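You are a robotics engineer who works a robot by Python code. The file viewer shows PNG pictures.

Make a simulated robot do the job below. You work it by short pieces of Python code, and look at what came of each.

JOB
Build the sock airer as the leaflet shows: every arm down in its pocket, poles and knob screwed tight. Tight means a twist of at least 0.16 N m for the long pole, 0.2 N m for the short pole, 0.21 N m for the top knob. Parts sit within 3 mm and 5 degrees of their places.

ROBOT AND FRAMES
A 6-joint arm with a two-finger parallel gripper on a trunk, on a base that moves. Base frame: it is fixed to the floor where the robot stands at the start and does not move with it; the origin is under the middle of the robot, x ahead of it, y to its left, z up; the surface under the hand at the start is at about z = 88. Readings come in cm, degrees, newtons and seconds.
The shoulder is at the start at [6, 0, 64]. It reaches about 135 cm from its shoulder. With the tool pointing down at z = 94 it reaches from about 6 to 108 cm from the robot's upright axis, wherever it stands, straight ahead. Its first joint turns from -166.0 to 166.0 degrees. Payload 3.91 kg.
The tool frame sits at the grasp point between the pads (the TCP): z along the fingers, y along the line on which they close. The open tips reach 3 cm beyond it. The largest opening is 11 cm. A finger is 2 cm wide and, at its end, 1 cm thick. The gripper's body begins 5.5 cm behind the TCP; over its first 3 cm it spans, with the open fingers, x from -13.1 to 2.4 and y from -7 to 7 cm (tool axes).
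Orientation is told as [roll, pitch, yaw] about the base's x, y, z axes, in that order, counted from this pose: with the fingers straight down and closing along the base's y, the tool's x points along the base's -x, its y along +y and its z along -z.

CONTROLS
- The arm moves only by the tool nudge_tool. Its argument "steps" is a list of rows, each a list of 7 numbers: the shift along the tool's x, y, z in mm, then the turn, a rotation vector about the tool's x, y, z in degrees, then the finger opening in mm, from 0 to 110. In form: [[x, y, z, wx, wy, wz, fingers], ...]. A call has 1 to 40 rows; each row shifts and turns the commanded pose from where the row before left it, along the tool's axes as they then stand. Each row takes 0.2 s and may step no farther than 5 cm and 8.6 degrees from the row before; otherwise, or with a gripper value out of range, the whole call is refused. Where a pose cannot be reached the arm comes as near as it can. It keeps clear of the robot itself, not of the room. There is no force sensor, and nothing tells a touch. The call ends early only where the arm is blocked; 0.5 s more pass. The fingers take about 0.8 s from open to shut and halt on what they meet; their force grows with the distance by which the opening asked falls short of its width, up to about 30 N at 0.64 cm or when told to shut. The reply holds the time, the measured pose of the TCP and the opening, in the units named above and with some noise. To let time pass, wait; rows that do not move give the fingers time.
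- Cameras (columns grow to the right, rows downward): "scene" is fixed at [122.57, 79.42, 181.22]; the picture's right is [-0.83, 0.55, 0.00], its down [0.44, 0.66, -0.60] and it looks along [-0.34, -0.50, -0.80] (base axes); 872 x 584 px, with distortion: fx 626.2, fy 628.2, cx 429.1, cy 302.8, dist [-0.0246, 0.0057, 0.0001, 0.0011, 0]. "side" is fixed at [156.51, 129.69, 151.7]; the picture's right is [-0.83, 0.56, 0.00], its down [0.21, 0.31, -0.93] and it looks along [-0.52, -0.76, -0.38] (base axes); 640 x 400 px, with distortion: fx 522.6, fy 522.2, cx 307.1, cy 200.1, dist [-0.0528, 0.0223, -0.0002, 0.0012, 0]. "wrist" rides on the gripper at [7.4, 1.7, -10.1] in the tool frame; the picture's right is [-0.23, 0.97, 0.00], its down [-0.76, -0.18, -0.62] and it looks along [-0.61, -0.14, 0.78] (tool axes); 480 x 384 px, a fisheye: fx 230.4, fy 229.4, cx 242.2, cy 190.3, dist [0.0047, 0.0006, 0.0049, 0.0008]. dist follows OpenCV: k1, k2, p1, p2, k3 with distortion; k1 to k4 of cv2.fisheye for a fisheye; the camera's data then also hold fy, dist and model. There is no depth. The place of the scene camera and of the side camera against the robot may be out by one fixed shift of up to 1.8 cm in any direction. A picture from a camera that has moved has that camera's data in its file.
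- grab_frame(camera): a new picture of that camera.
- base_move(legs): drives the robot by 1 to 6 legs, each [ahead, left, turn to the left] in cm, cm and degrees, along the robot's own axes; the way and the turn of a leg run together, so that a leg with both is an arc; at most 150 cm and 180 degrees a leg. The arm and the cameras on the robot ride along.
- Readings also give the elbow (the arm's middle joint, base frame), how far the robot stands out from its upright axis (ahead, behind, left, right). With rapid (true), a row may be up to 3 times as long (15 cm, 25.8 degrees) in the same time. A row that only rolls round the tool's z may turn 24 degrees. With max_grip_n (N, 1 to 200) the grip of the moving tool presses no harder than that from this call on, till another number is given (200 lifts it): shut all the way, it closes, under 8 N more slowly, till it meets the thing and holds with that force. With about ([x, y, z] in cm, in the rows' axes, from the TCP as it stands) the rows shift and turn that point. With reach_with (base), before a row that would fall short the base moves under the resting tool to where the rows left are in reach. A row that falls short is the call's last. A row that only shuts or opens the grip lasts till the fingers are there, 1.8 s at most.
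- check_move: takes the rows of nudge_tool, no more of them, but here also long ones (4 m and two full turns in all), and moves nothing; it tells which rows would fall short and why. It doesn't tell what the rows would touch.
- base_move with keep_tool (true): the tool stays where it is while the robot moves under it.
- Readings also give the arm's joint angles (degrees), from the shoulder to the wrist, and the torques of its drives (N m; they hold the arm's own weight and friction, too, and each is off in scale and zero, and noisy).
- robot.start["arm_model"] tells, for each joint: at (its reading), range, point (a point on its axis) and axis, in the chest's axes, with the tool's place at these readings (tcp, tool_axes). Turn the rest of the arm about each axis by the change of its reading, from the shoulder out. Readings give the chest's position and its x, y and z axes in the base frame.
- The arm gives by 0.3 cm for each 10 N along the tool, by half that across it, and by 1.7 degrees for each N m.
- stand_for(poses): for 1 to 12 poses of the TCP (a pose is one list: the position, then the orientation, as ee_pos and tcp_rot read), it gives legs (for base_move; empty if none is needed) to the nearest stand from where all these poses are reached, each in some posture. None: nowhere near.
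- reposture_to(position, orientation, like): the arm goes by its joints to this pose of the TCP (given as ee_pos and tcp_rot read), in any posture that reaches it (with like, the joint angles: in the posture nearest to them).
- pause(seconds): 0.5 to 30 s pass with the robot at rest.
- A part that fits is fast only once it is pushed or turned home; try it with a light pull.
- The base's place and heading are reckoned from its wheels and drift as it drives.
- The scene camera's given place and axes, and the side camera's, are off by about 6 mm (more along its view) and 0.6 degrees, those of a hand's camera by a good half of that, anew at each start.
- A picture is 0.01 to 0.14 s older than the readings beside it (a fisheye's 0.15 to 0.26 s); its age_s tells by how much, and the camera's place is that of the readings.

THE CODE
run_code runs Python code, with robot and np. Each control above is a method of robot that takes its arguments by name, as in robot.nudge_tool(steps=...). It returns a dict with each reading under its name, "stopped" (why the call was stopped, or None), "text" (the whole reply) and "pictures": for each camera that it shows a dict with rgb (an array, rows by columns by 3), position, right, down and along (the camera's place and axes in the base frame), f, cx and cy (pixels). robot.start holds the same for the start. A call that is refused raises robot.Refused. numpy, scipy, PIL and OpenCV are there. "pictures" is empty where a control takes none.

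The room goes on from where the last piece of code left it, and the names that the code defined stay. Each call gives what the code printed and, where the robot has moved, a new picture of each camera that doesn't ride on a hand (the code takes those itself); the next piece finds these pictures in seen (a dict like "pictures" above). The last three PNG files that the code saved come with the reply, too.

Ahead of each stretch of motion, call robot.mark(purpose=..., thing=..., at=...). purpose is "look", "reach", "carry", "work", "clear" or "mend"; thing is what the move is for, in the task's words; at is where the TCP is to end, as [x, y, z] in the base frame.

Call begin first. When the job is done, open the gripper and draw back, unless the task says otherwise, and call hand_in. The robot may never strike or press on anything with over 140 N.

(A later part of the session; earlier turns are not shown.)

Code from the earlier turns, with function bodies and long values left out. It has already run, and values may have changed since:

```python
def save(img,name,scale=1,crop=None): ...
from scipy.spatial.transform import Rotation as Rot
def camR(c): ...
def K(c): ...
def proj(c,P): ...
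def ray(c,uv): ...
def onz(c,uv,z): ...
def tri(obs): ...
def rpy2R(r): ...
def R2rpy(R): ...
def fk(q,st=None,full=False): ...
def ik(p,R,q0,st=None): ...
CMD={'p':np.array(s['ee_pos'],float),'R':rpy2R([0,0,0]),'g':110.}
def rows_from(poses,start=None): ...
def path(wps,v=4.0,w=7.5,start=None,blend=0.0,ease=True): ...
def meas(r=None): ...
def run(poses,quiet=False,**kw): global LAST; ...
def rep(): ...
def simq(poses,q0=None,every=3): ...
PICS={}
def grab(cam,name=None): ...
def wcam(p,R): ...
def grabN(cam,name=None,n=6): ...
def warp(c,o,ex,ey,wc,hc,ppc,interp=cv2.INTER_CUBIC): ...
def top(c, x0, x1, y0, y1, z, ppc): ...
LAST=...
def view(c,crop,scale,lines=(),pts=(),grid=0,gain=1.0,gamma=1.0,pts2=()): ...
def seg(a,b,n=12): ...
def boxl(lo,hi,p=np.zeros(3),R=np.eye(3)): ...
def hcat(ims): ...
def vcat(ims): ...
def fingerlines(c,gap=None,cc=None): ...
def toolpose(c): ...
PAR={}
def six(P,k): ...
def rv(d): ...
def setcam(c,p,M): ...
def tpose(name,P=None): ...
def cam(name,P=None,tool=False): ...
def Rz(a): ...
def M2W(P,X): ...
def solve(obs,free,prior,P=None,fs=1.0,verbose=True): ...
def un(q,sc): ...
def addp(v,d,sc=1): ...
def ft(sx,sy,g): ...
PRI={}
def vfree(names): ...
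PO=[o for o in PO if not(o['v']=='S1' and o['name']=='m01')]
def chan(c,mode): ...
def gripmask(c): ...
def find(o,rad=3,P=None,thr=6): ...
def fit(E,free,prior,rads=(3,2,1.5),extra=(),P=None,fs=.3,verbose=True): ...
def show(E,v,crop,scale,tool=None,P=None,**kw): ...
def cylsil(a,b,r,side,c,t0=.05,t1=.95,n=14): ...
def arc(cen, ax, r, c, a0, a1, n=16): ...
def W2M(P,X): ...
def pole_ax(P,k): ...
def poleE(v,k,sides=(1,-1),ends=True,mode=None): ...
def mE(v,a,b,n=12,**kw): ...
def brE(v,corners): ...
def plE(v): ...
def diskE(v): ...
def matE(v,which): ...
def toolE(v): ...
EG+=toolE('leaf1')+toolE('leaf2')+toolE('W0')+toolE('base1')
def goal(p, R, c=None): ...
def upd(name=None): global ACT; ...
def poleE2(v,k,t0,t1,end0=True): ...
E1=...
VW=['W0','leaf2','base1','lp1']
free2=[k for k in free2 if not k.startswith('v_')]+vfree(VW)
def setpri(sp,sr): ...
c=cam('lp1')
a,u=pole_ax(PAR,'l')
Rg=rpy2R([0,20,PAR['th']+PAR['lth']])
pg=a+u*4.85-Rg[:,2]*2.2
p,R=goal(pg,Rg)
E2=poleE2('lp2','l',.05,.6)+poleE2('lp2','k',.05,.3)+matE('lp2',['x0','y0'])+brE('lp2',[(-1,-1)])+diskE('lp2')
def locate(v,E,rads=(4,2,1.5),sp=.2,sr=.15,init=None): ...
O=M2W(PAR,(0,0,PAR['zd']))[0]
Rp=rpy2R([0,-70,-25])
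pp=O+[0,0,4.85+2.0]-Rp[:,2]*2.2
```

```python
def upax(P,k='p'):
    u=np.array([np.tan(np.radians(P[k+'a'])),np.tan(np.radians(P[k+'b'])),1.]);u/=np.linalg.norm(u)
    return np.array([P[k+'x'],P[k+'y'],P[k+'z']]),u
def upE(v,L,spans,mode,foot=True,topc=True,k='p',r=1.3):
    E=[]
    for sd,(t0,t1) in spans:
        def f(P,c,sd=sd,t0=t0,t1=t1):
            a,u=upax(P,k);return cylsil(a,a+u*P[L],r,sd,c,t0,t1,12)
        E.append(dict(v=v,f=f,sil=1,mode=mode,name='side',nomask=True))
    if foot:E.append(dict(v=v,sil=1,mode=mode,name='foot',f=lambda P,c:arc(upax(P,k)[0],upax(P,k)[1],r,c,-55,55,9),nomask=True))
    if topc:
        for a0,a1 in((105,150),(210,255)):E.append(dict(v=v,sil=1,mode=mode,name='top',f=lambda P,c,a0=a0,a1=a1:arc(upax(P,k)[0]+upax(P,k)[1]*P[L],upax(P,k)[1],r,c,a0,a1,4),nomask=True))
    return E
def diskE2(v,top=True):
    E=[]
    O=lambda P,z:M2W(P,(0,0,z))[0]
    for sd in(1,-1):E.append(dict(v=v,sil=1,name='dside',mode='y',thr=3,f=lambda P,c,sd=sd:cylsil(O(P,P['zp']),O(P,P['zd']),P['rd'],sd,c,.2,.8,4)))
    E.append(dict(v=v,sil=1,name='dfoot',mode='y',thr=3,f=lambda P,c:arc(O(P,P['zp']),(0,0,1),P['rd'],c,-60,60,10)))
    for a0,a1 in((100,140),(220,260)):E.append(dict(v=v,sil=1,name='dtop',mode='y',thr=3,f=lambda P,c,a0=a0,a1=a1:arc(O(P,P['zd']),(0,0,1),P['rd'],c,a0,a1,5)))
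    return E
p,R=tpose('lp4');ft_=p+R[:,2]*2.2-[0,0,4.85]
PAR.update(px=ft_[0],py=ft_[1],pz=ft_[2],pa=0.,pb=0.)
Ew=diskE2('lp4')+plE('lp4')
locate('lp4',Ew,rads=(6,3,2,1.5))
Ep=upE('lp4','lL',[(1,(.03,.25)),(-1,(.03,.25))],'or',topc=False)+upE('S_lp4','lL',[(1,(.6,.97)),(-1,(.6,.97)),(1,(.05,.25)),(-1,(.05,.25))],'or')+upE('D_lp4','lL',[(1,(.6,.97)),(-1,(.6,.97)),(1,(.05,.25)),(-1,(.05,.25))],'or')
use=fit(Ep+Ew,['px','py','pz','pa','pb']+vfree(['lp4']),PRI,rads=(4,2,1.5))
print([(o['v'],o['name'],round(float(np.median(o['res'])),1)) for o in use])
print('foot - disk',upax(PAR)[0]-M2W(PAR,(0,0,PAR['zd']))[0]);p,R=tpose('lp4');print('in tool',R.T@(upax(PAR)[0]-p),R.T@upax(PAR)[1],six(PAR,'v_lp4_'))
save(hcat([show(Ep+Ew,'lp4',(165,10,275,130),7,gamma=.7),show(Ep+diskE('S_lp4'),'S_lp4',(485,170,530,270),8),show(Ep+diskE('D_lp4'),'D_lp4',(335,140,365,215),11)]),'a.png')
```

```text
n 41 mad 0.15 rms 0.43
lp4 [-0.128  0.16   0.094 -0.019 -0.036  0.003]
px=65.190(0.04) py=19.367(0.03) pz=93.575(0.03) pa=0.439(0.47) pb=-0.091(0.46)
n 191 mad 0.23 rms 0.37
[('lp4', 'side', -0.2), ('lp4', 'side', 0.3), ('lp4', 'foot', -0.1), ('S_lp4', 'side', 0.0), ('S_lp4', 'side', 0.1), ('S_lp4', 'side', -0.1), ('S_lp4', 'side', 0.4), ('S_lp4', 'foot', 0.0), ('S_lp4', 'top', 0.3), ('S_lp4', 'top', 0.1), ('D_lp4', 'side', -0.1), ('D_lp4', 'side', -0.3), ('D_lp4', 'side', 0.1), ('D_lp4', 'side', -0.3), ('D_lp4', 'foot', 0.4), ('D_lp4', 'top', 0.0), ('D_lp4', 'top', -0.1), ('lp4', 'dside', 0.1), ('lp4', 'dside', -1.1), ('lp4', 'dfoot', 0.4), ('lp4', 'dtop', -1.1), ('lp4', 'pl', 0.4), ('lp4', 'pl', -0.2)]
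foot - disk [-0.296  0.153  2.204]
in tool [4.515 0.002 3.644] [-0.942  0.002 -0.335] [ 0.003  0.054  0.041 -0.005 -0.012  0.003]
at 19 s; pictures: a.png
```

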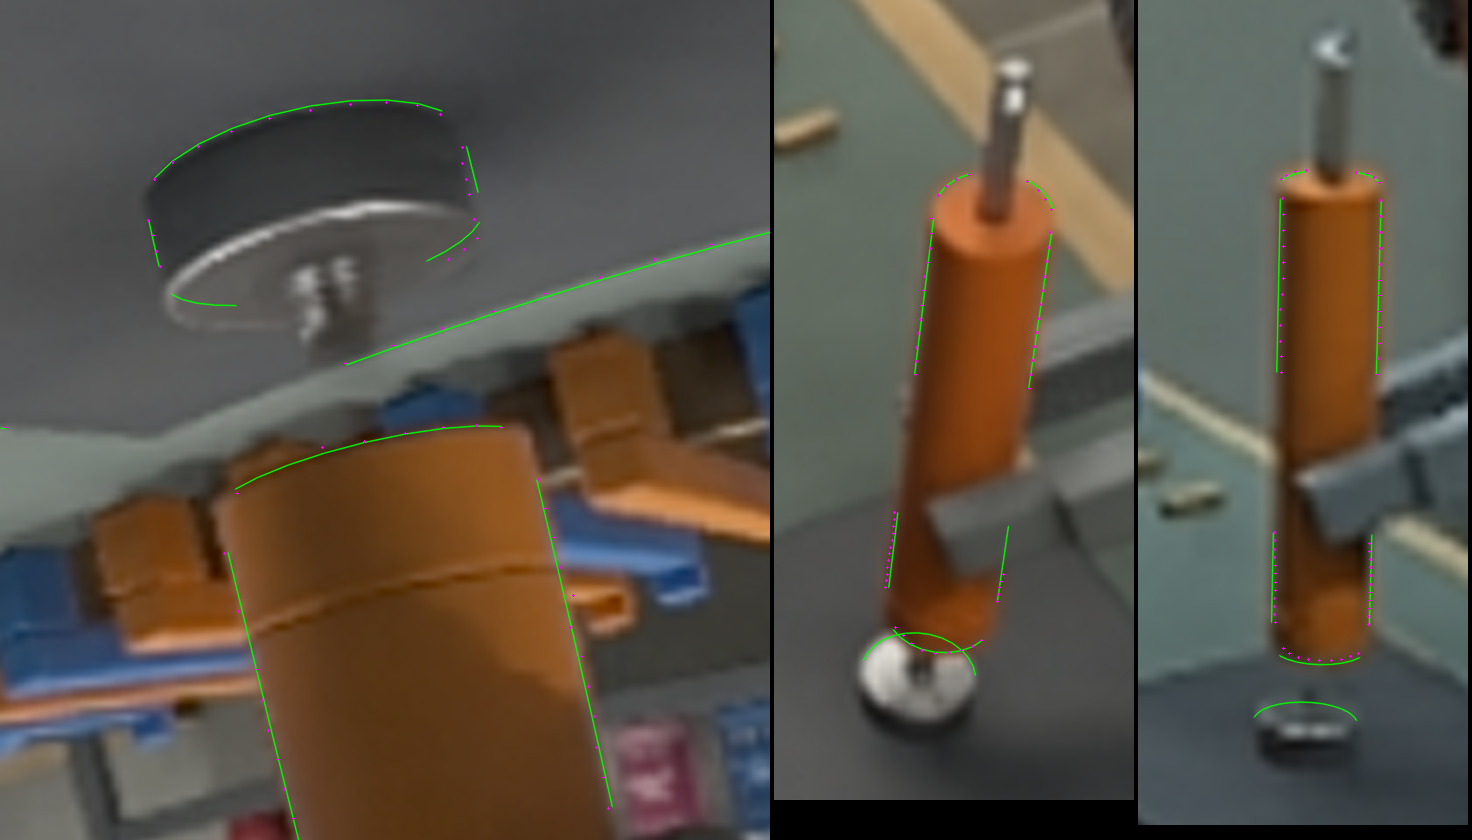

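```python
PAR.update(zd=91.5,dx=0.,dy=0.,rd=1.4,zs=92.4,rs=.3)
DO=lambda P,z:M2W(P,(P['dx'],P['dy'],z))[0]
def dE(v,parts):
    E=[]
    for pt in parts:
        if pt[0]=='s':E.append(dict(v=v,sil=1,name='dside',mode='y',thr=3,f=lambda P,c,sd=pt[1]:cylsil(DO(P,P['zp']),DO(P,P['zd']),P['rd'],sd,c,.25,.7,4)))
        if pt[0]=='f':E.append(dict(v=v,sil=1,name='dfoot',mode='y',thr=2,f=lambda P,c:arc(DO(P,P['zp']),(0,0,1),P['rd'],c,-60,60,10)))
        if pt[0]=='t':E.append(dict(v=v,sil=1,name='dtop',mode='y',thr=3,f=lambda P,c,pt=pt:arc(DO(P,P['zd']-.02),(0,0,1),P['rd']-.02,c,pt[1],pt[2],max(4,(pt[2]-pt[1])//12))))
    return E
ED=dE('lp4',[('s',1),('s',-1),('f',),('t',95,150),('t',215,260)])
for v in['base1','S1','W0']:ED+=dE(v,[('t',100,260)])
for v in['lp1','lp2','leaf2']:ED+=dE(v,[('t',100,260),('f',)])
ED+=dE('D1',[('f',)])
EG=[o for o in EG if o['name']!='disk'];E1=[o for o in E1 if o['name']!='disk'];E2=[o for o in E2 if o['name']!='disk']
PO=[o for o in PO if o['name']!='O']
VW=['W0','leaf2','base1','lp1','lp2','lp4'];setpri(.15,.12)
free2=[k for k in free2 if not k.startswith('v_')]+['dx','dy']+vfree(VW);setpri(.15,.12)
PRI.update(dx=(0,.05),dy=(0,.05))
EALL=EG+E1+E2+ED+plE('lp4')+Ep
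use=fit(EALL,free2+['px','py','pz','pa','pb'],PRI,rads=(2,1.5,1.2),extra=PO)
print('foot - disk',upax(PAR)[0]-DO(PAR,PAR['zd']))
def around(v,P,h,sc,E,**kw):
    uv=proj(cam(v),P)[0];return show(E,v,(uv[0]-h,uv[1]-h,uv[0]+h,uv[1]+h),sc,**kw)
st=[seg(DO(PAR,PAR['zd']),DO(PAR,PAR['zs']))]
save(vcat([hcat([around('lp4',DO(PAR,91.5),30,9,ED,gamma=.7,lines=st),around('base1',DO(PAR,91.5),22,12,ED,lines=st)]),hcat([around('lp1',DO(PAR,91.5),20,10,ED,lines=st),around('lp2',DO(PAR,91.5),20,10,ED,lines=st),around('S1',DO(PAR,91.5),12,16,ED,lines=st)])]),'a.png')
```

```text
w0=-0.831(0.05) w1=0.184(0.03) w2=0.199(0.07) w3=-0.078(0.10) w4=-0.220(0.14) w5=0.278(0.12) s0=-0.241(0.51) s1=-0.200(0.38) s2=0.716(0.60) s3=-0.266(0.20) s4=0.161(0.20) s5=0.124(0.17) d0=0.080(0.77) d1=-0.883(0.73) d2=0.301(0.65) d3=0.119(0.19) d4=-0.266(0.25) d5=-0.340(0.27) th=-6.568(0.13) bx=65.487(0.09) by=19.194(0.08) zm=88.867(0.13) zb=89.934(0.12) hb=7.329(0.04) zd=91.559(0.10) mx0=-12.965(0.05) mx1=32.525(0.26) my0=-41.488(0.18) my1=18.592(0.10) fw=0.968(0.03) fz=3.005(0.05) fg=0.043(0.02) zp=90.573(0.10) hp=6.322(0.04) rd=1.359(0.02) lx=-10.434(0.05) ly=-21.651(0.09) lth=-0.016(0.19) lL=12.858(0.07) lz=90.597(0.11) lr=1.305(0.01) kx=-10.461(0.06) ky=-27.643(0.12) kth=-0.262(0.41) kL=9.434(0.09) kz=90.496(0.15) kr=1.303(0.01) dx=0.008(0.03) dy=-0.016(0.03) px=65.183(0.10) py=19.373(0.08) pz=93.578(0.10) pa=0.308(0.55) pb=-0.061(0.59)
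n 1222 mad 0.12 rms 0.27
foot - disk [-0.31   0.196  2.018]
at 19 s; pictures: a.png
```

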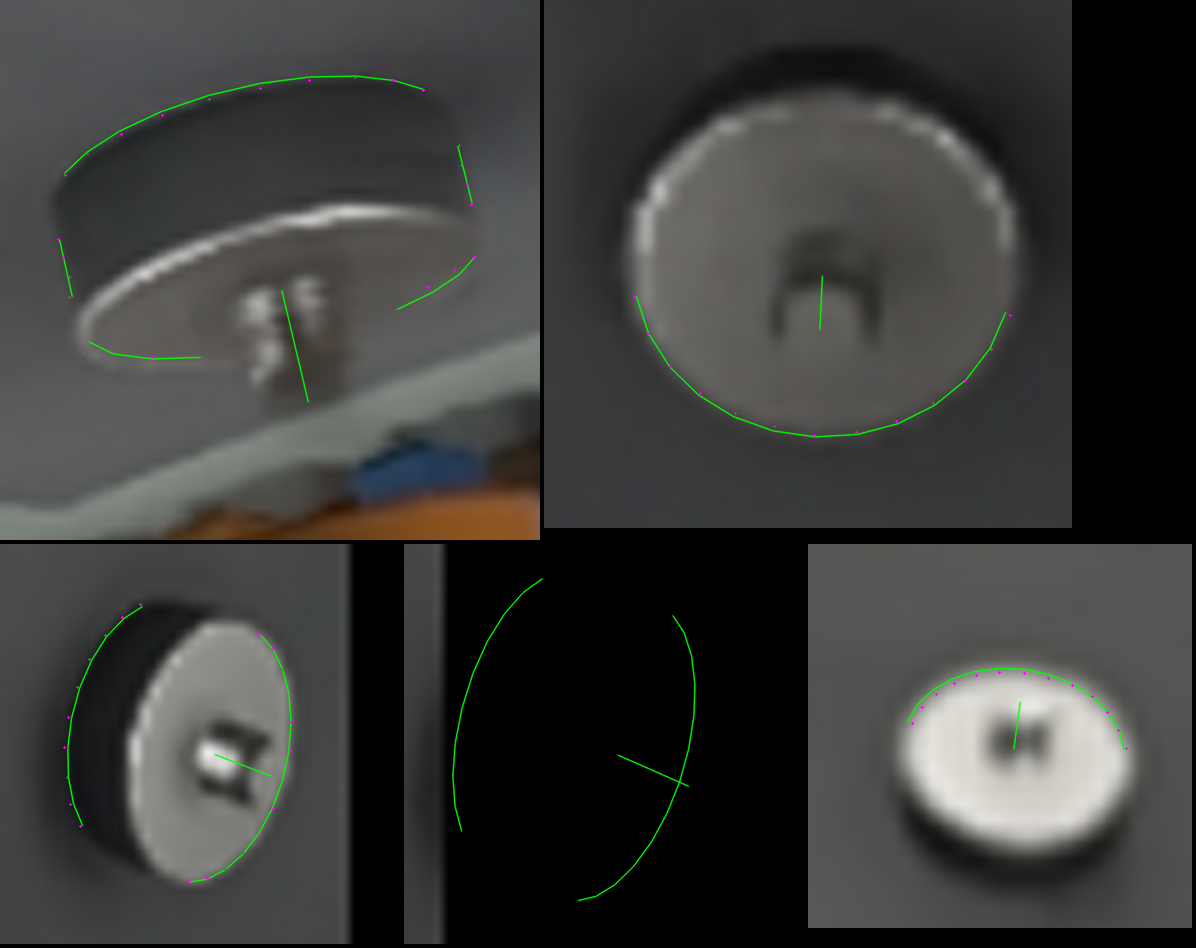

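```python
p,R=tpose('lp4');INH=(R.T@(upax(PAR)[0]-p),R.T@upax(PAR)[1])
d=DO(PAR,PAR['zd'])+[0,0,1.05]-upax(PAR)[0]
run(path([(CMD['p']+d,CMD['R'],0)],v=.6))
def polecheck(tag,prev,L='lL',mode='or',disk=True,img=True):
    grabN('wrist',tag,6);grabN('scene','S_'+tag,5);grabN('side','D_'+tag,5)
    for i in range(6):PAR[f'v_{tag}_{i}']=PAR[f'v_{prev}_{i}']
    p,R=tpose(tag);f=p+R@INH[0];u=R@INH[1]
    PAR.update(px=f[0],py=f[1],pz=f[2],pa=np.degrees(u[0]),pb=np.degrees(u[1]))
    print('from readings: foot - disk',f-DO(PAR,PAR['zd']))
    Ew=dE(tag,[('s',1),('s',-1),('f',),('t',95,130),('t',230,260)])+plE(tag)
    sp=[(1,(.6,.97)),(-1,(.6,.97)),(1,(.05,.25)),(-1,(.05,.25))]
    Ep=upE(tag,L,[(1,(.03,.25)),(-1,(.03,.25))],mode,topc=False)+upE('S_'+tag,L,sp,mode)+upE('D_'+tag,L,sp,mode)
    fr=vfree([tag])
    for i in range(6):PRI[fr[i]]=(PAR[fr[i]],.1 if i<3 else .08)
    fit(Ep+Ew,['px','py','pz','pa','pb']+fr,PRI,rads=(3,2,1.5))
    print('foot - disk',upax(PAR)[0]-DO(PAR,PAR['zd']));p,R=tpose(tag);print('in tool',R.T@(upax(PAR)[0]-p),R.T@upax(PAR)[1],six(PAR,f'v_{tag}_'));upd(tag)
    if img:save(hcat([show(Ep+Ew,tag,(165,20,275,120),6,gamma=.7),show(Ep,'S_'+tag,(488,225,522,268),13)]),'a.png')
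polecheck('lp5','lp4')
```

```text
t 20.1 pos [64.1  19.94 97.99] rot [-0.4, -70.0, -24.6] gap 2.57 | err [ 0.027 -0.051  0.235] [-0.12  0.06  0.02]
   q [-34.8, -7.1, 0.0, 121.3, -81.9, 55.1, 106.2] tau [0.32, -24.61, 1.43, -24.99, -1.2, 0.23, -0.2]
from readings: foot - disk [0.298 0.183 1.085]
px=65.663(0.05) py=19.278(0.05) pz=92.469(0.03) pa=0.214(0.46) pb=0.049(0.47)
n 180 mad 0.17 rms 0.34
foot - disk [0.17  0.101 0.91 ]
in tool [ 4.5   -0.004  3.635] [-0.94   0.001 -0.34 ] [-0.126 -0.016 -0.148 -0.03   0.002  0.001]
at 20 s; pictures: scene, side, a.png
```

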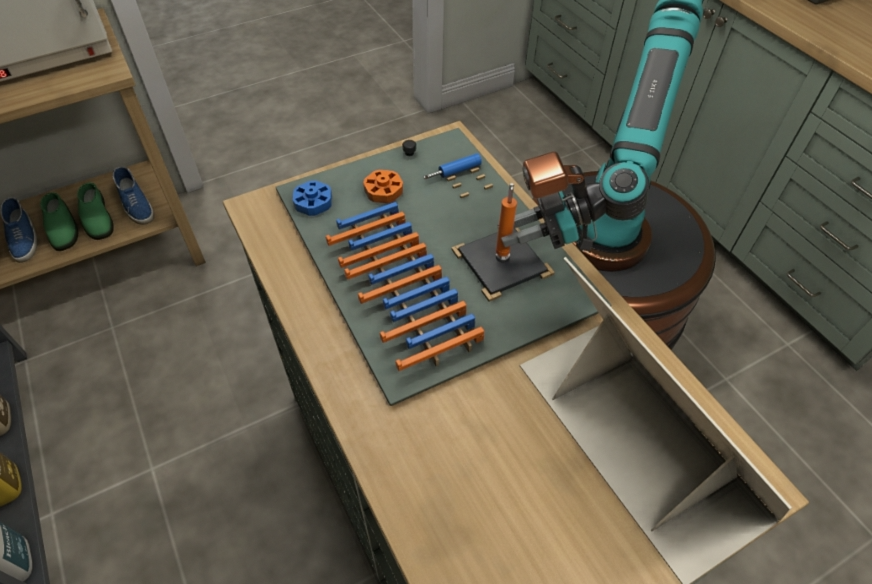

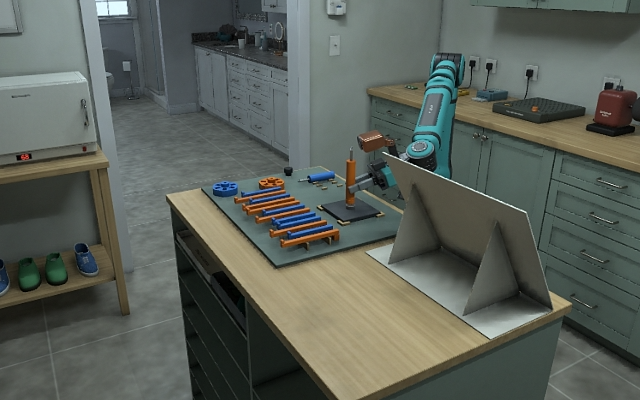

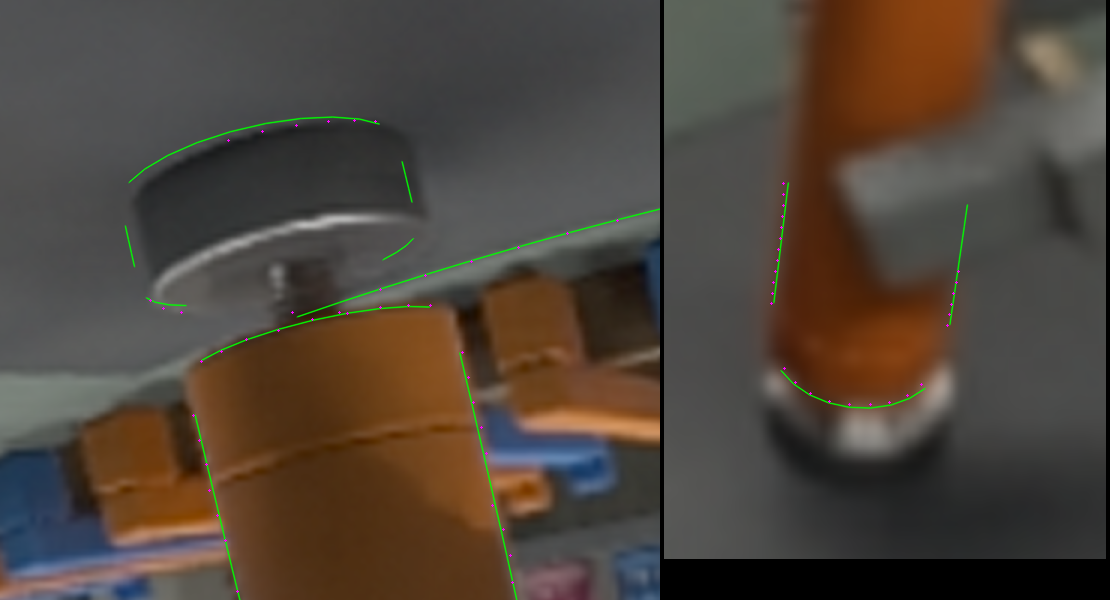

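```python
def rimE(v):
    return []
tag='lp5'
Ew=dE(tag,[('s',1),('s',-1),('f',),('t',95,130),('t',230,260)])+plE(tag)
for o in Ew:o['nomask']=True;o['w']=1.
for i in range(6):PRI[f'v_lp5_{i}']=(0,.3 if i<3 else .15)
use=fit(Ew,vfree([]) or [f'v_lp5_{i}' for i in range(6)],PRI,rads=(5,3,2))
print([(o['name'],len(o['idx']),round(float(np.median(o['res'])),1)) for o in use],six(PAR,'v_lp5_'))
sp=[(1,(.6,.97)),(-1,(.6,.97)),(1,(.05,.25)),(-1,(.05,.25))]
Ep=upE(tag,'lL',[(1,(.03,.25)),(-1,(.03,.25))],'or',topc=False)+upE('S_'+tag,'lL',sp,'or')+upE('D_'+tag,'lL',sp,'or')
use=fit(Ep+Ew,['px','py','pz','pa','pb']+[f'v_lp5_{i}' for i in range(6)],PRI,rads=(3,2,1.5))
print([(o['v'],o['name'],len(o['idx']),round(float(np.median(o['res'])),1)) for o in use])
print('foot - disk',upax(PAR)[0]-DO(PAR,PAR['zd']),six(PAR,'v_lp5_'));p,R=tpose(tag);print('in tool',R.T@(upax(PAR)[0]-p),'vs ee',p-PICS[tag]['tcp'][0],tpose('lp4')[0]-PICS['lp4']['tcp'][0])
save(show(Ep+Ew,tag,(40,0,340,110),5,gamma=.7),'a.png')
```

```text
n 42 mad 0.42 rms 0.5
[('dside', 4, -0.0), ('dside', 4, -0.1), ('dfoot', 10, -0.1), ('dtop', 4, -0.7), ('pl', 10, -1.1), ('pl', 10, -0.5)] [-0.111 -0.12  -0.24  -0.252  0.353  0.001]
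px=65.593(0.04) py=19.193(0.03) pz=92.392(0.02) pa=0.263(0.45) pb=0.148(0.45)
n 192 mad 0.17 rms 0.36
[('lp5', 'side', 8, -0.1), ('lp5', 'side', 10, 0.3), ('lp5', 'foot', 9, 0.1), ('S_lp5', 'side', 12, 0.1), ('S_lp5', 'side', 12, 0.0), ('S_lp5', 'side', 5, 0.1), ('S_lp5', 'side', 12, 0.1), ('S_lp5', 'foot', 9, 0.1), ('S_lp5', 'top', 4, 0.0), ('S_lp5', 'top', 4, -0.0), ('D_lp5', 'side', 12, 0.2), ('D_lp5', 'side', 12, -0.3), ('D_lp5', 'side', 12, 0.1), ('D_lp5', 'side', 12, -0.2), ('D_lp5', 'foot', 9, 0.1), ('D_lp5', 'top', 4, 0.4), ('D_lp5', 'top', 4, -0.2), ('lp5', 'dside', 4, -0.0), ('lp5', 'dside', 4, -0.1), ('lp5', 'dfoot', 10, -0.1), ('lp5', 'dtop', 4, -0.7), ('lp5', 'pl', 10, -0.9), ('lp5', 'pl', 10, -0.5)]
foot - disk [0.1   0.016 0.833] [-0.12  -0.12  -0.237 -0.247  0.289  0.001]
in tool [4.505 0.012 3.572] vs ee [-0.123  0.031 -0.135] [-0.123  0.115 -0.075]
at 20 s; pictures: a.png
```

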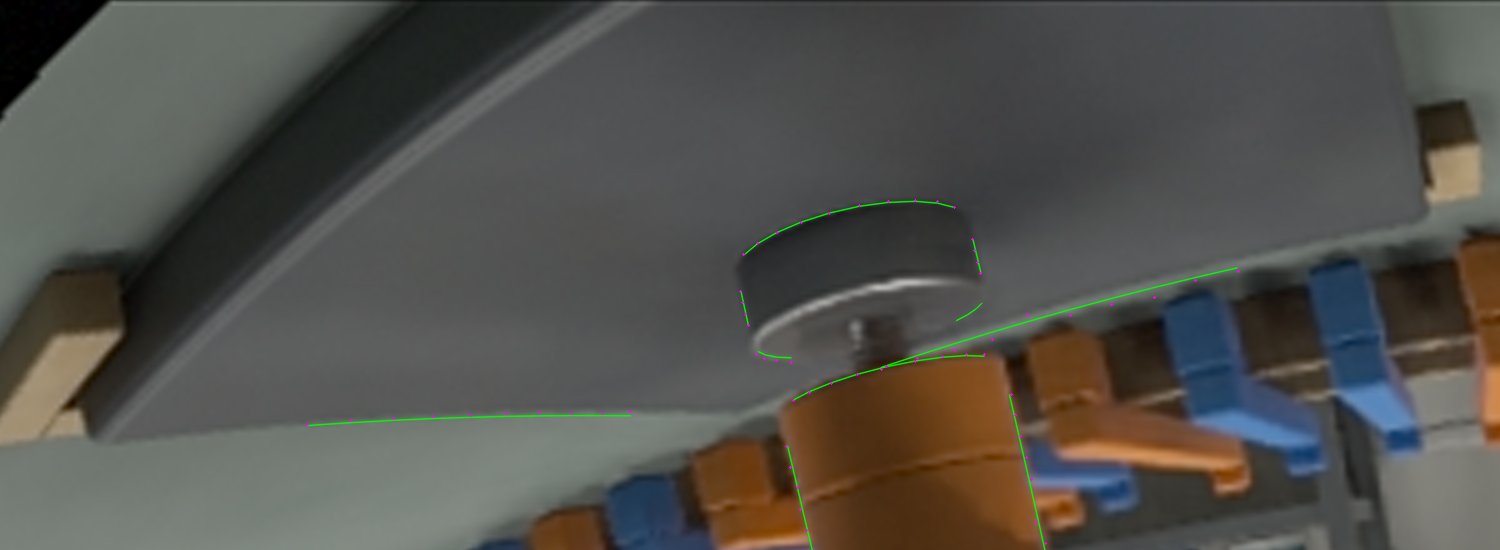

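```python
run([(CMD['p']+[-.12,-.02,-.05],CMD['R'],0),(CMD['p']+[-.12,-.02,-.25],CMD['R'],0),(CMD['p']+[-.12,-.02,-.42],CMD['R'],0)])
grabN('wrist','lp6',5)
def eepose(name):
    c=PICS[name];p,R=c['tcp'];_,R2=toolpose(c)
    c['tp']=(p.copy(),R@Rot.from_rotvec(.5*Rot.from_matrix(R.T@R2).as_rotvec()).as_matrix())
def quick(tag,off=(-.12,.07,-.09)):
    eepose(tag)
    for i in range(6):PAR[f'v_{tag}_{i}']=(list(off)+[0,0,0])[i];PRI[f'v_{tag}_{i}']=(PAR[f'v_{tag}_{i}'],.1 if i<3 else .06)
    Ew=dE(tag,[('s',1),('s',-1),('f',)])+plE(tag)[1:]
    for o in Ew:o['nomask']=True
    p,R=tpose(tag);f=p+R@INH[0];print('readings',f-DO(PAR,PAR['zd']))
    fit(Ew,[f'v_{tag}_{i}' for i in range(6)],PRI,rads=(4,2,1.5))
    p,R=tpose(tag);f=p+R@INH[0];u=R@INH[1];PAR.update(px=f[0],py=f[1],pz=f[2],pa=np.degrees(u[0]),pb=np.degrees(u[1]))
    print('vision',f-DO(PAR,PAR['zd']),six(PAR,f'v_{tag}_'));upd(tag)
    return show(Ew+upE(tag,'lL',[(1,(.03,.25)),(-1,(.03,.25))],'or',topc=False),tag,(165,20,275,120),6,gamma=.7)
save(quick('lp6'),'a.png')
```

```text
t 20.8 pos [63.98 19.92 98.  ] rot [-0.3, -70.5, -24.6] gap 2.57 | err [ 0.027 -0.051  0.665] [-0.3  -0.41  0.12]
   q [-34.9, -7.1, 0.0, 121.5, -82.6, 55.3, 106.9] tau [-1.74, -16.61, 1.31, -17.69, 1.11, -0.35, -0.16]
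readings [ 0.114 -0.004  0.88 ]

n 28 mad 0.09 rms 0.14
vision [ 0.047 -0.052  0.844] [-0.187  0.022 -0.127 -0.007  0.003 -0.001]
at 21 s; pictures: scene, side, a.png
```

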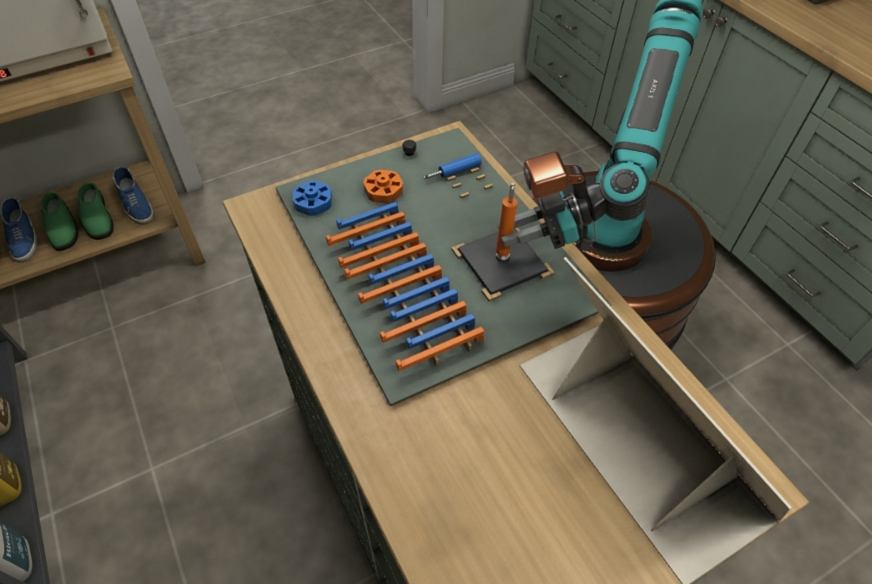

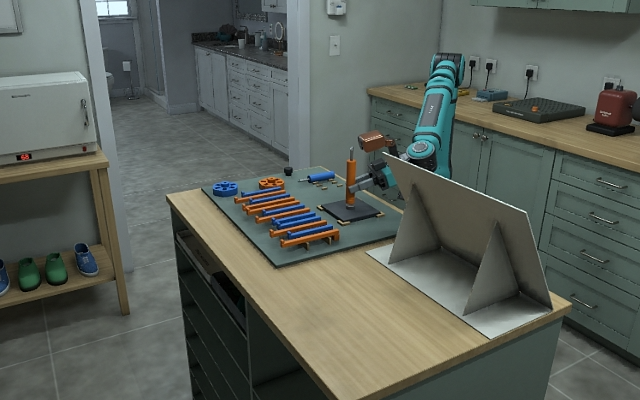

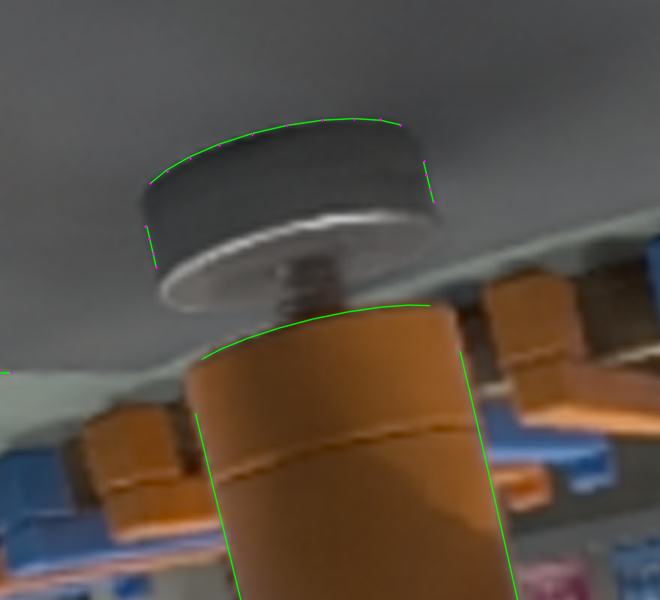

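```python
c=cam('leaf2');print('leaflet bottom',onz(c,un([(380,95),(1030,143)],2.5),89.2))
print('top',tri([(cam('S1'),(564.3,257.3)),(cam('D1'),(382.3,152.3))]))
def spin(axp,ang,dz=0,n=None,g=None,start=None,step=7.5):
    p0,R0_=(CMD['p'],CMD['R']) if start is None else start
    n=n or int(np.ceil(abs(ang)/step));g=CMD['g'] if g is None else g
    out=[]
    for k in range(1,n+1):
        t=k/n;M=Rz(ang*t);out.append((axp+M@(p0-axp)+[0,0,dz*t],M@R0_,g))
    return out
axc=CMD['p']+CMD['R']@INH[0]
pl=spin(axc,-45);q=simq(pl,every=2);print(fk(q,full=True)[2][5])
pl=spin(axc,90);q=simq(pl,every=1)
save(hcat([around('lp4',DO(PAR,92),16,20,[],gamma=.6),around('lp6',DO(PAR,92),16,20,[],gamma=.6)]),'a.png')
```

```text
leaflet bottom [[57.654 41.129 89.2  ]
 [60.903 81.674 89.2  ]]
top (array([ 72.846,  39.797, 114.236]), [0.48818898678356565, 0.26788303601266095])
0 [64.1 20.2 97.3] [ -0. -70. -32.] [-36.  -4.   0. 119. -79.  63. 109.] 0.0
2 [64.4 20.6 97.3] [  0. -70. -48.] [-37.   1.   0. 114. -74.  77. 112.] 0.0
4 [64.8 20.8 97.3] [ -0. -70. -62.] [-37.   6.   0. 108. -68.  90. 116.] 0.0
5 [65.  20.9 97.3] [ -0. -70. -70.] [-37.   9.   0. 105. -65.  96. 118.] 0.0
[ 58.423  39.048 104.343]
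0 [63.9 19.7 97.3] [ -0. -70. -17.] [-33.  -9.   0. 124. -86.  46. 106.] 0.0
1 [63.8 19.5 97.3] [ -0. -70. -10.] [-30. -11.   0. 126. -89.  37. 105.] 0.0
2 [63.8 19.3 97.3] [ -0. -70.  -2.] [-27. -12.   0. 127. -93.  28. 105.] 0.0
3 [63.8 19.  97.3] [ -0. -70.   5.] [ -24.  -13.    0.  128. -100.   18.  108.] 0.0
4 [63.8 18.8 97.3] [ -0. -70.  13.] [ -20.  -14.    0.  128. -119.    8.  122.] 0.0
5 [63.9 18.5 97.3] [ -0. -70.  20.] [ -17.  -14.    0.  129. -217.    5.  216.] 0.0
6 [64.  18.3 97.3] [  0. -70.  28.] [ -13.  -14.    0.  128. -255.   14.  249.] 0.0
7 [64.1 18.1 97.3] [ -0. -70.  35.] [  -9.  -13.    0.  127. -264.   24.  254.] 0.0
8 [64.3 17.9 97.3] [  0. -70.  43.] [  -6.  -11.    0.  126. -269.   34.  255.] 0.0
9 [64.4 17.7 97.3] [ -0. -70.  50.] [  -4.  -10.    0.  125. -273.   43.  254.] 0.0
10 [64.6 17.6 97.3] [  0. -70.  58.] [  -1.   -7.    0.  123. -276.   52.  253.] 0.0
11 [64.9 17.5 97.3] [ -0. -70.  65.] [   0.   -5.    0.  120. -279.   60.  252.] 0.0
at 21 s; pictures: a.png
```

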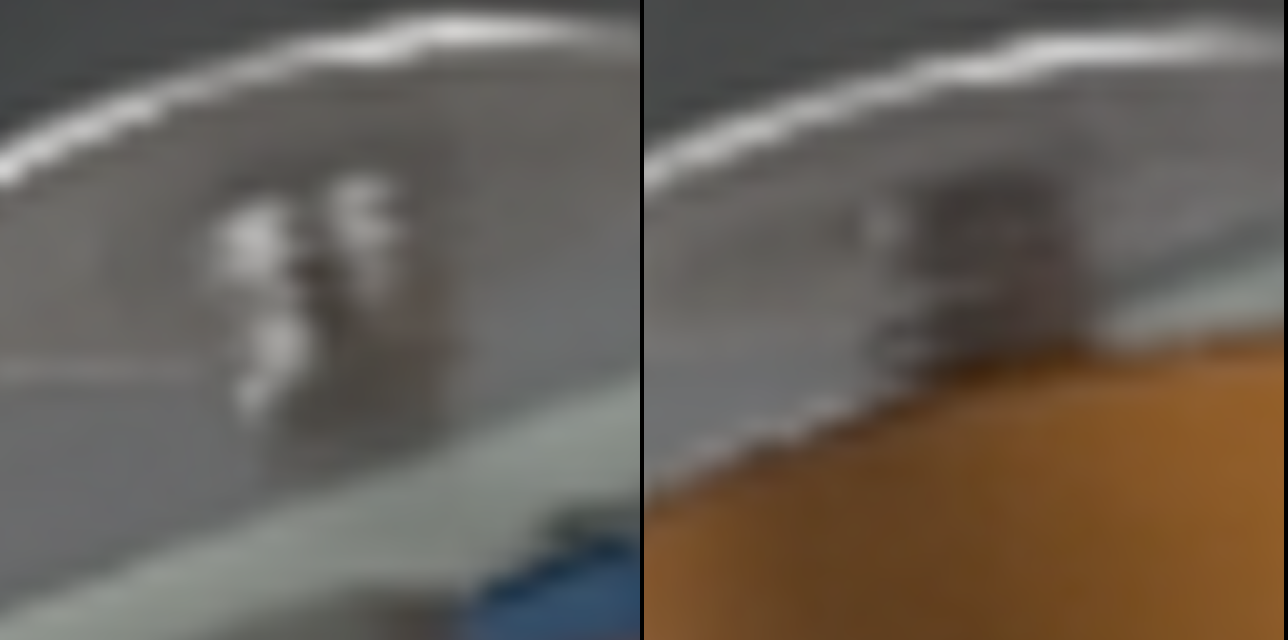

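```python
robot.mark(purpose='work',thing='long pole',at=[64.8,20.8,97.8])
# axis in commanded space: the commanded foot, shifted by the measured lateral error
axc=CMD['p']+CMD['R']@INH[0]
st=(CMD['p']+[0,0,.18],CMD['R'])
run(spin(axc,-37,dz=0,start=st,step=4.5))
grabN('wrist','lp7',6);grabN('scene','S_lp7',5);grabN('side','D_lp7',5)
save(hcat([quick('lp7'),around('S_lp7',DO(PAR,93),22,13,upE('S_lp7','lL',sp,'or'))]),'a.png')
```

```text
t 22.9 pos [64.64 20.84 97.64] rot [-0.6, -69.9, -61.3] gap 2.57 | err [-0.134  0.002  0.125] [-0.01  0.23  0.14]
   q [-37.4, 5.3, 0.0, 108.2, -67.8, 90.2, 115.2] tau [-0.61, -39.91, 1.37, -24.06, -1.67, -0.43, -0.11]
readings [-0.11   0.077  0.499]

n 23 mad 0.28 rms 0.39
vision [-0.079  0.095  0.553] [-0.09   0.089 -0.036 -0.012 -0.001  0.001]
at 23 s; pictures: scene, side, a.png
```

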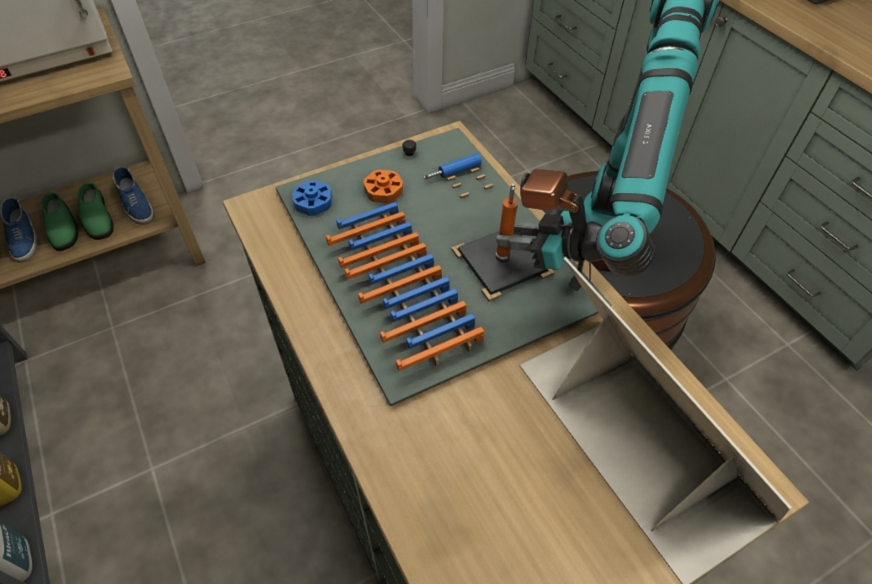

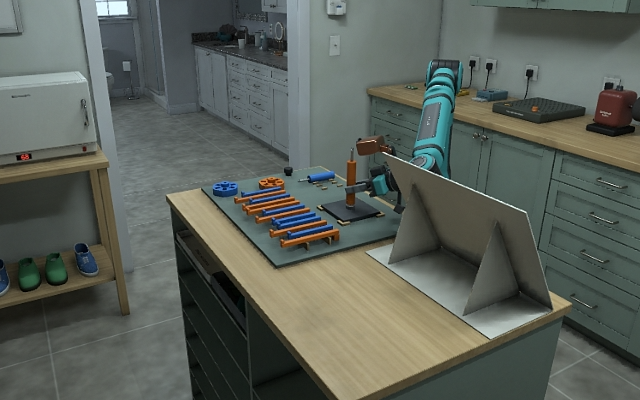

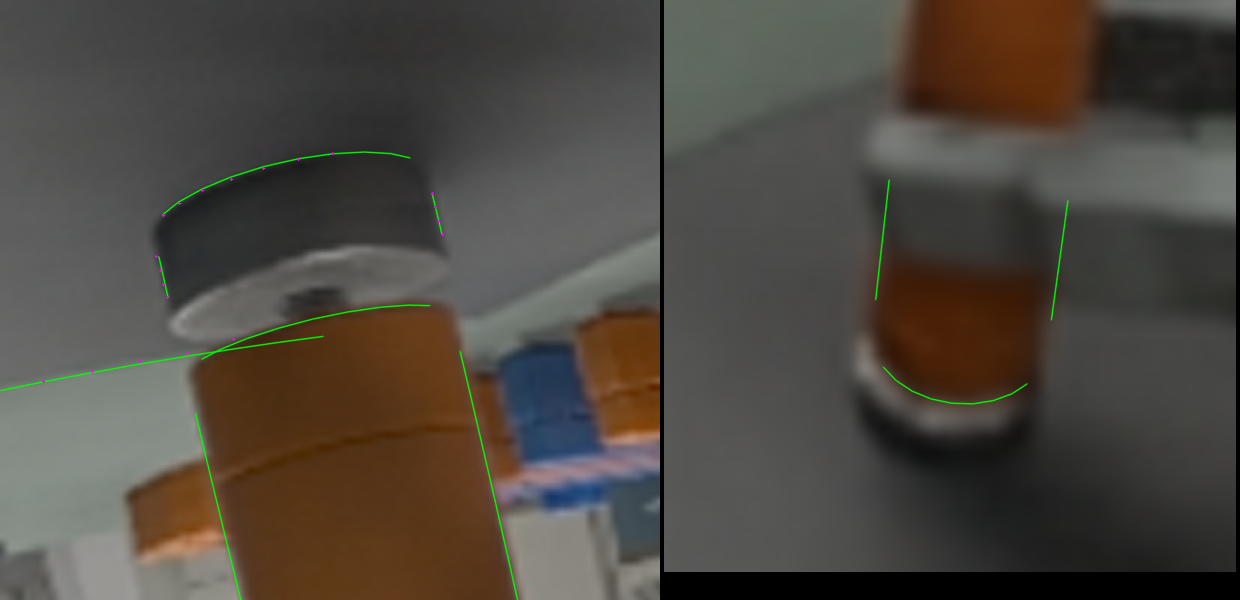

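```python
run([(CMD['p']+[0,0,-.14],CMD['R'],0),(CMD['p']+[0,0,-.28],CMD['R'],0)])
grabN('wrist','lp8',6)
save(quick('lp8'),'a.png')
```

```text
t 23.5 pos [64.63 20.84 97.63] rot [-0.4, -70.2, -61.5] gap 2.57 | err [-0.144  0.002  0.395] [-0.24  0.03  0.12]
   q [-37.4, 5.4, 0.0, 108.3, -68.1, 90.2, 115.3] tau [-1.54, -31.45, 0.8, -18.51, 0.38, -0.74, 0.01]
readings [-0.095  0.056  0.499]

n 24 mad 0.14 rms 0.31
vision [-0.061  0.06   0.54 ] [-0.086  0.074 -0.05  -0.007 -0.002  0.   ]
at 24 s; pictures: scene, side, a.png
```

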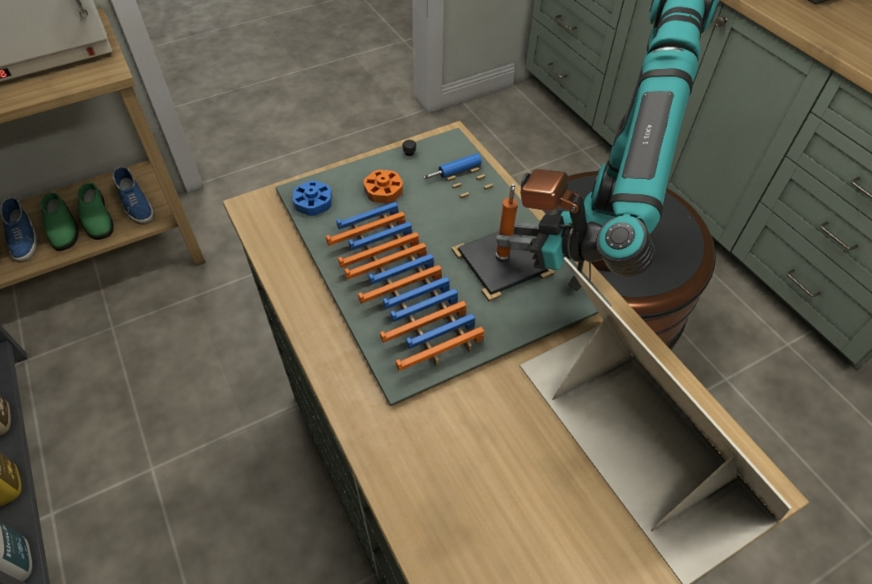

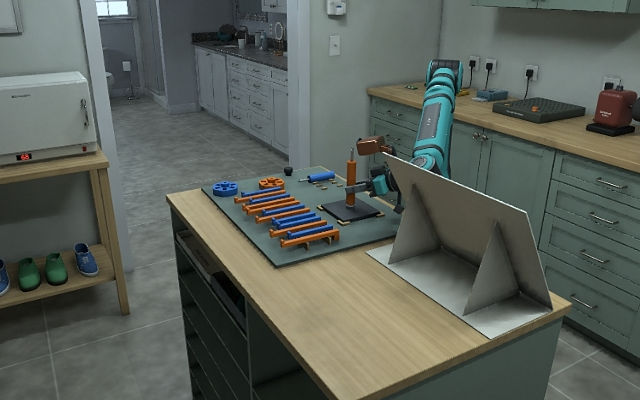

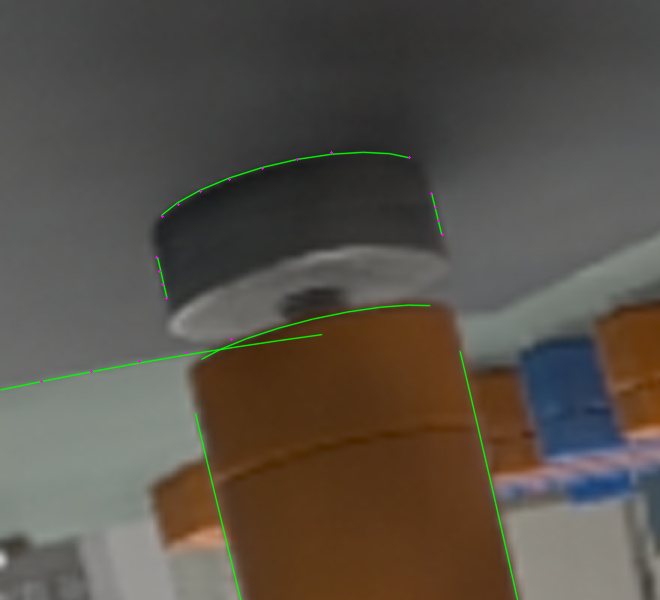

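```python
robot.mark(purpose='clear',thing='long pole',at=[64.6,20.8,97.7])
run([(CMD['p']+[0,0,.22],CMD['R'],0)],quiet=True)
run([(CMD['p'],CMD['R'],50)])
grabN('wrist','lp9',4);grabN('scene','S_lp9',5);grabN('side','D_lp9',5)
sp2=[(1,(.6,.97)),(-1,(.6,.97)),(1,(.03,.15)),(-1,(.03,.15))]
im=quick('lp9')
Ep=upE('lp9','lL',[(1,(.03,.25)),(-1,(.03,.25))],'or',topc=False)+upE('S_lp9','lL',sp2,'or')+upE('D_lp9','lL',sp2,'or')
fit(Ep,['px','py','pz','pa','pb'],PRI);print(upax(PAR)[0]-DO(PAR,PAR['zd']))
save(hcat([im,show(Ep,'S_lp9',(485,175,530,270),6.3)]),'a.png')
```

```text
t 24.8 pos [64.58 20.83 97.49] rot [0.2, -70.0, -62.2] gap 4.97 | err [-0.194 -0.008  0.035] [ 0.03 -0.06 -0.01]
   q [-37.4, 5.3, 0.0, 108.4, -68.0, 90.2, 115.7] tau [-0.01, -39.76, 1.11, -24.24, -1.51, 0.64, -0.12]
readings [-0.143  0.066  0.354]

n 25 mad 0.14 rms 0.36
vision [-0.039  0.105  0.388] [-0.017  0.11  -0.056 -0.002 -0.007  0.001]
px=65.451(0.03) py=19.260(0.06) pz=92.137(0.02) pa=-0.050(0.44) pb=-0.099(0.56)
n 134 mad 0.2 rms 0.25
[-0.041  0.083  0.577]
at 25 s; pictures: scene, side, a.png
```

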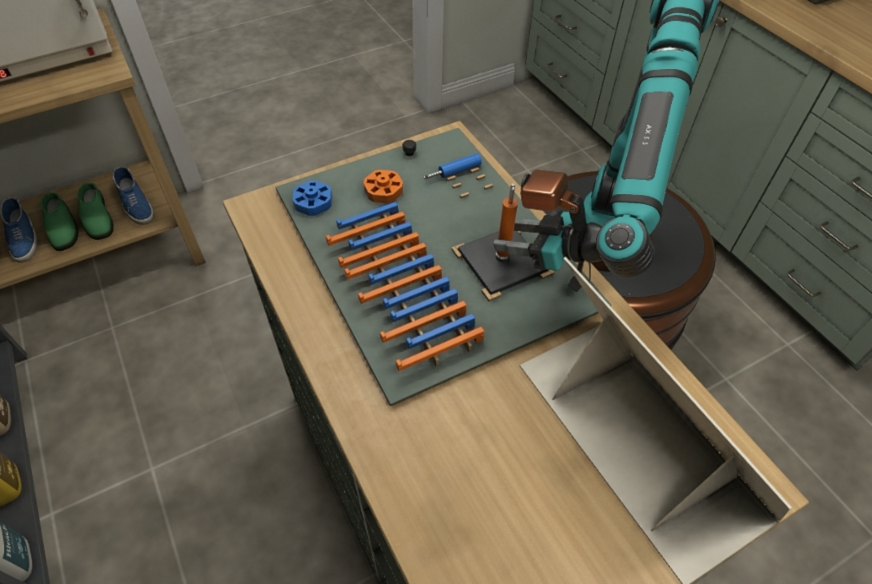

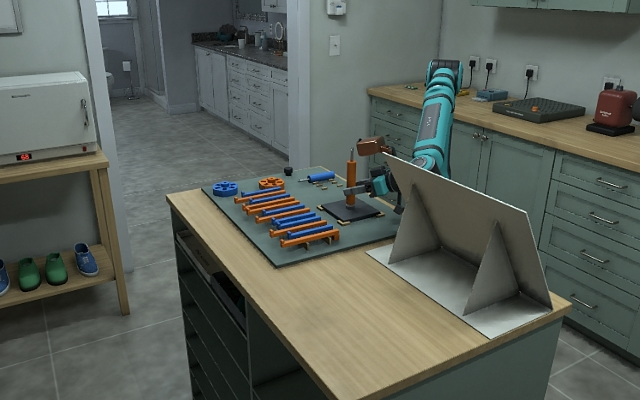

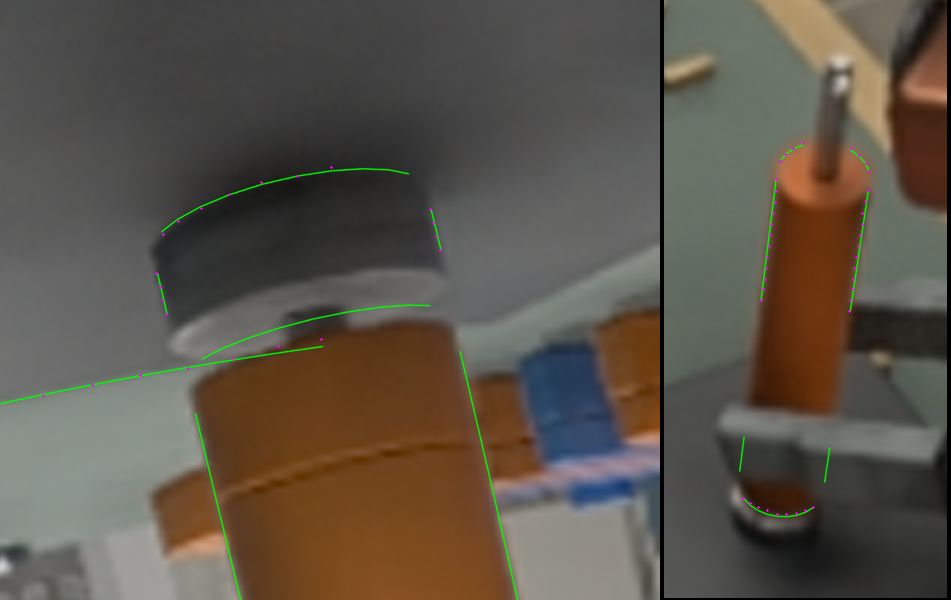

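```python
AX=np.array([65.45,19.25])
def dense(fn,n=200,v=4.,w=7.5):
    return path([fn(t) for t in np.linspace(0,1,n)[1:]],v=v,w=w)
def ss(t,a=0,b=1): t=np.clip((t-a)/(b-a),0,1);return t*t*(3-2*t)
def over_top(ztcp,psi1,off1,g=54,zc=2.2):
    p0,R0_=CMD['p'].copy(),CMD['R'].copy();r0=R2rpy(R0_);c0=p0+R0_[:,2]*zc
    c1=np.r_[AX,ztcp-zc]-off1;g0=CMD['g']
    def fn(t):
        R=rpy2R([r0[0]*(1-t),r0[1]*(1-t),r0[2]+(psi1-r0[2])*t])
        c=c0+(c1-c0)*np.array([t,t,np.sin(np.pi/2*min(1,t/.5))])
        return c-R[:,2]*zc,R,g0+(g-g0)*ss(t,0,.3)
    return dense(fn,60)
ztop=PAR['pz']+PAR['lL'];print(ztop)
pl=over_top(ztop+.3,-5,np.array([-.2,-.08,.25]))
q=simq(pl,every=2)
for p,R,g in pl[::2]:print((R.T@(np.r_[AX,ztop+4.2]-p)).round(1),end=' ')
robot.mark(purpose='reach',thing='long pole',at=[65.45,19.25,round(ztop+.3,1)])
run(pl)
grabN('wrist','lp10',6);eepose('lp10')
save(view(cam('lp10'),(0,0,480,250),3),'a.png')
```

```text
104.99478070597088
0 [64.7 20.8 98.3] [ -0. -67. -60.] [-37.   4.   0. 108. -66.  87. 113.] 0.0
2 [ 64.6  20.5 101.4] [ -0. -57. -51.] [-35.  -0.   0. 106. -58.  78. 101.] 0.0
4 [ 64.5  20.2 103.7] [ -0. -46. -42.] [-32.  -3.   0. 103. -47.  72.  87.] 0.0
6 [ 64.6  19.9 104.6] [ -0. -35. -33.] [-28.  -4.   0. 101. -33.  68.  70.] 0.0
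8 [ 64.9  19.6 104.9] [ -0. -24. -25.] [-24.  -3.   0.  98. -19.  70.  53.] 0.0
10 [ 65.2  19.4 105. ] [ -0. -13. -16.] [-21.  -1.   0.  94.  -8.  76.  38.] 0.0
12 [ 65.6  19.3 105. ] [-0. -3. -7.] [-18.   2.   0.  90.  -1.  85.  25.] 0.0
13 [ 65.6  19.3 105. ] [ 0.  0. -5.] [-18.   3.   0.  89.   0.  88.  23.] 0.0
[-10.7  -0.1  -2.6] [-7.3 -0.1 -3. ] [-4.9 -0.1 -2.9] [-3.4 -0.1 -3.1] [-2.4 -0.1 -3.7] [-1.3 -0.1 -4. ] [-0.1 -0.1 -4.2] t 28.0 pos [ 65.55  19.43 105.26] rot [0.0, -0.3, -5.0] gap 5.46 | err [-0.1    0.1    0.215] [-0.03 -0.3   0.  ]
   q [-18.0, 2.6, 0.0, 89.1, 0.0, 87.8, 23.0] tau [-0.17, -38.86, 0.52, -25.22, 0.11, -0.48, -0.07]
at 28 s; pictures: scene, side, a.png
```

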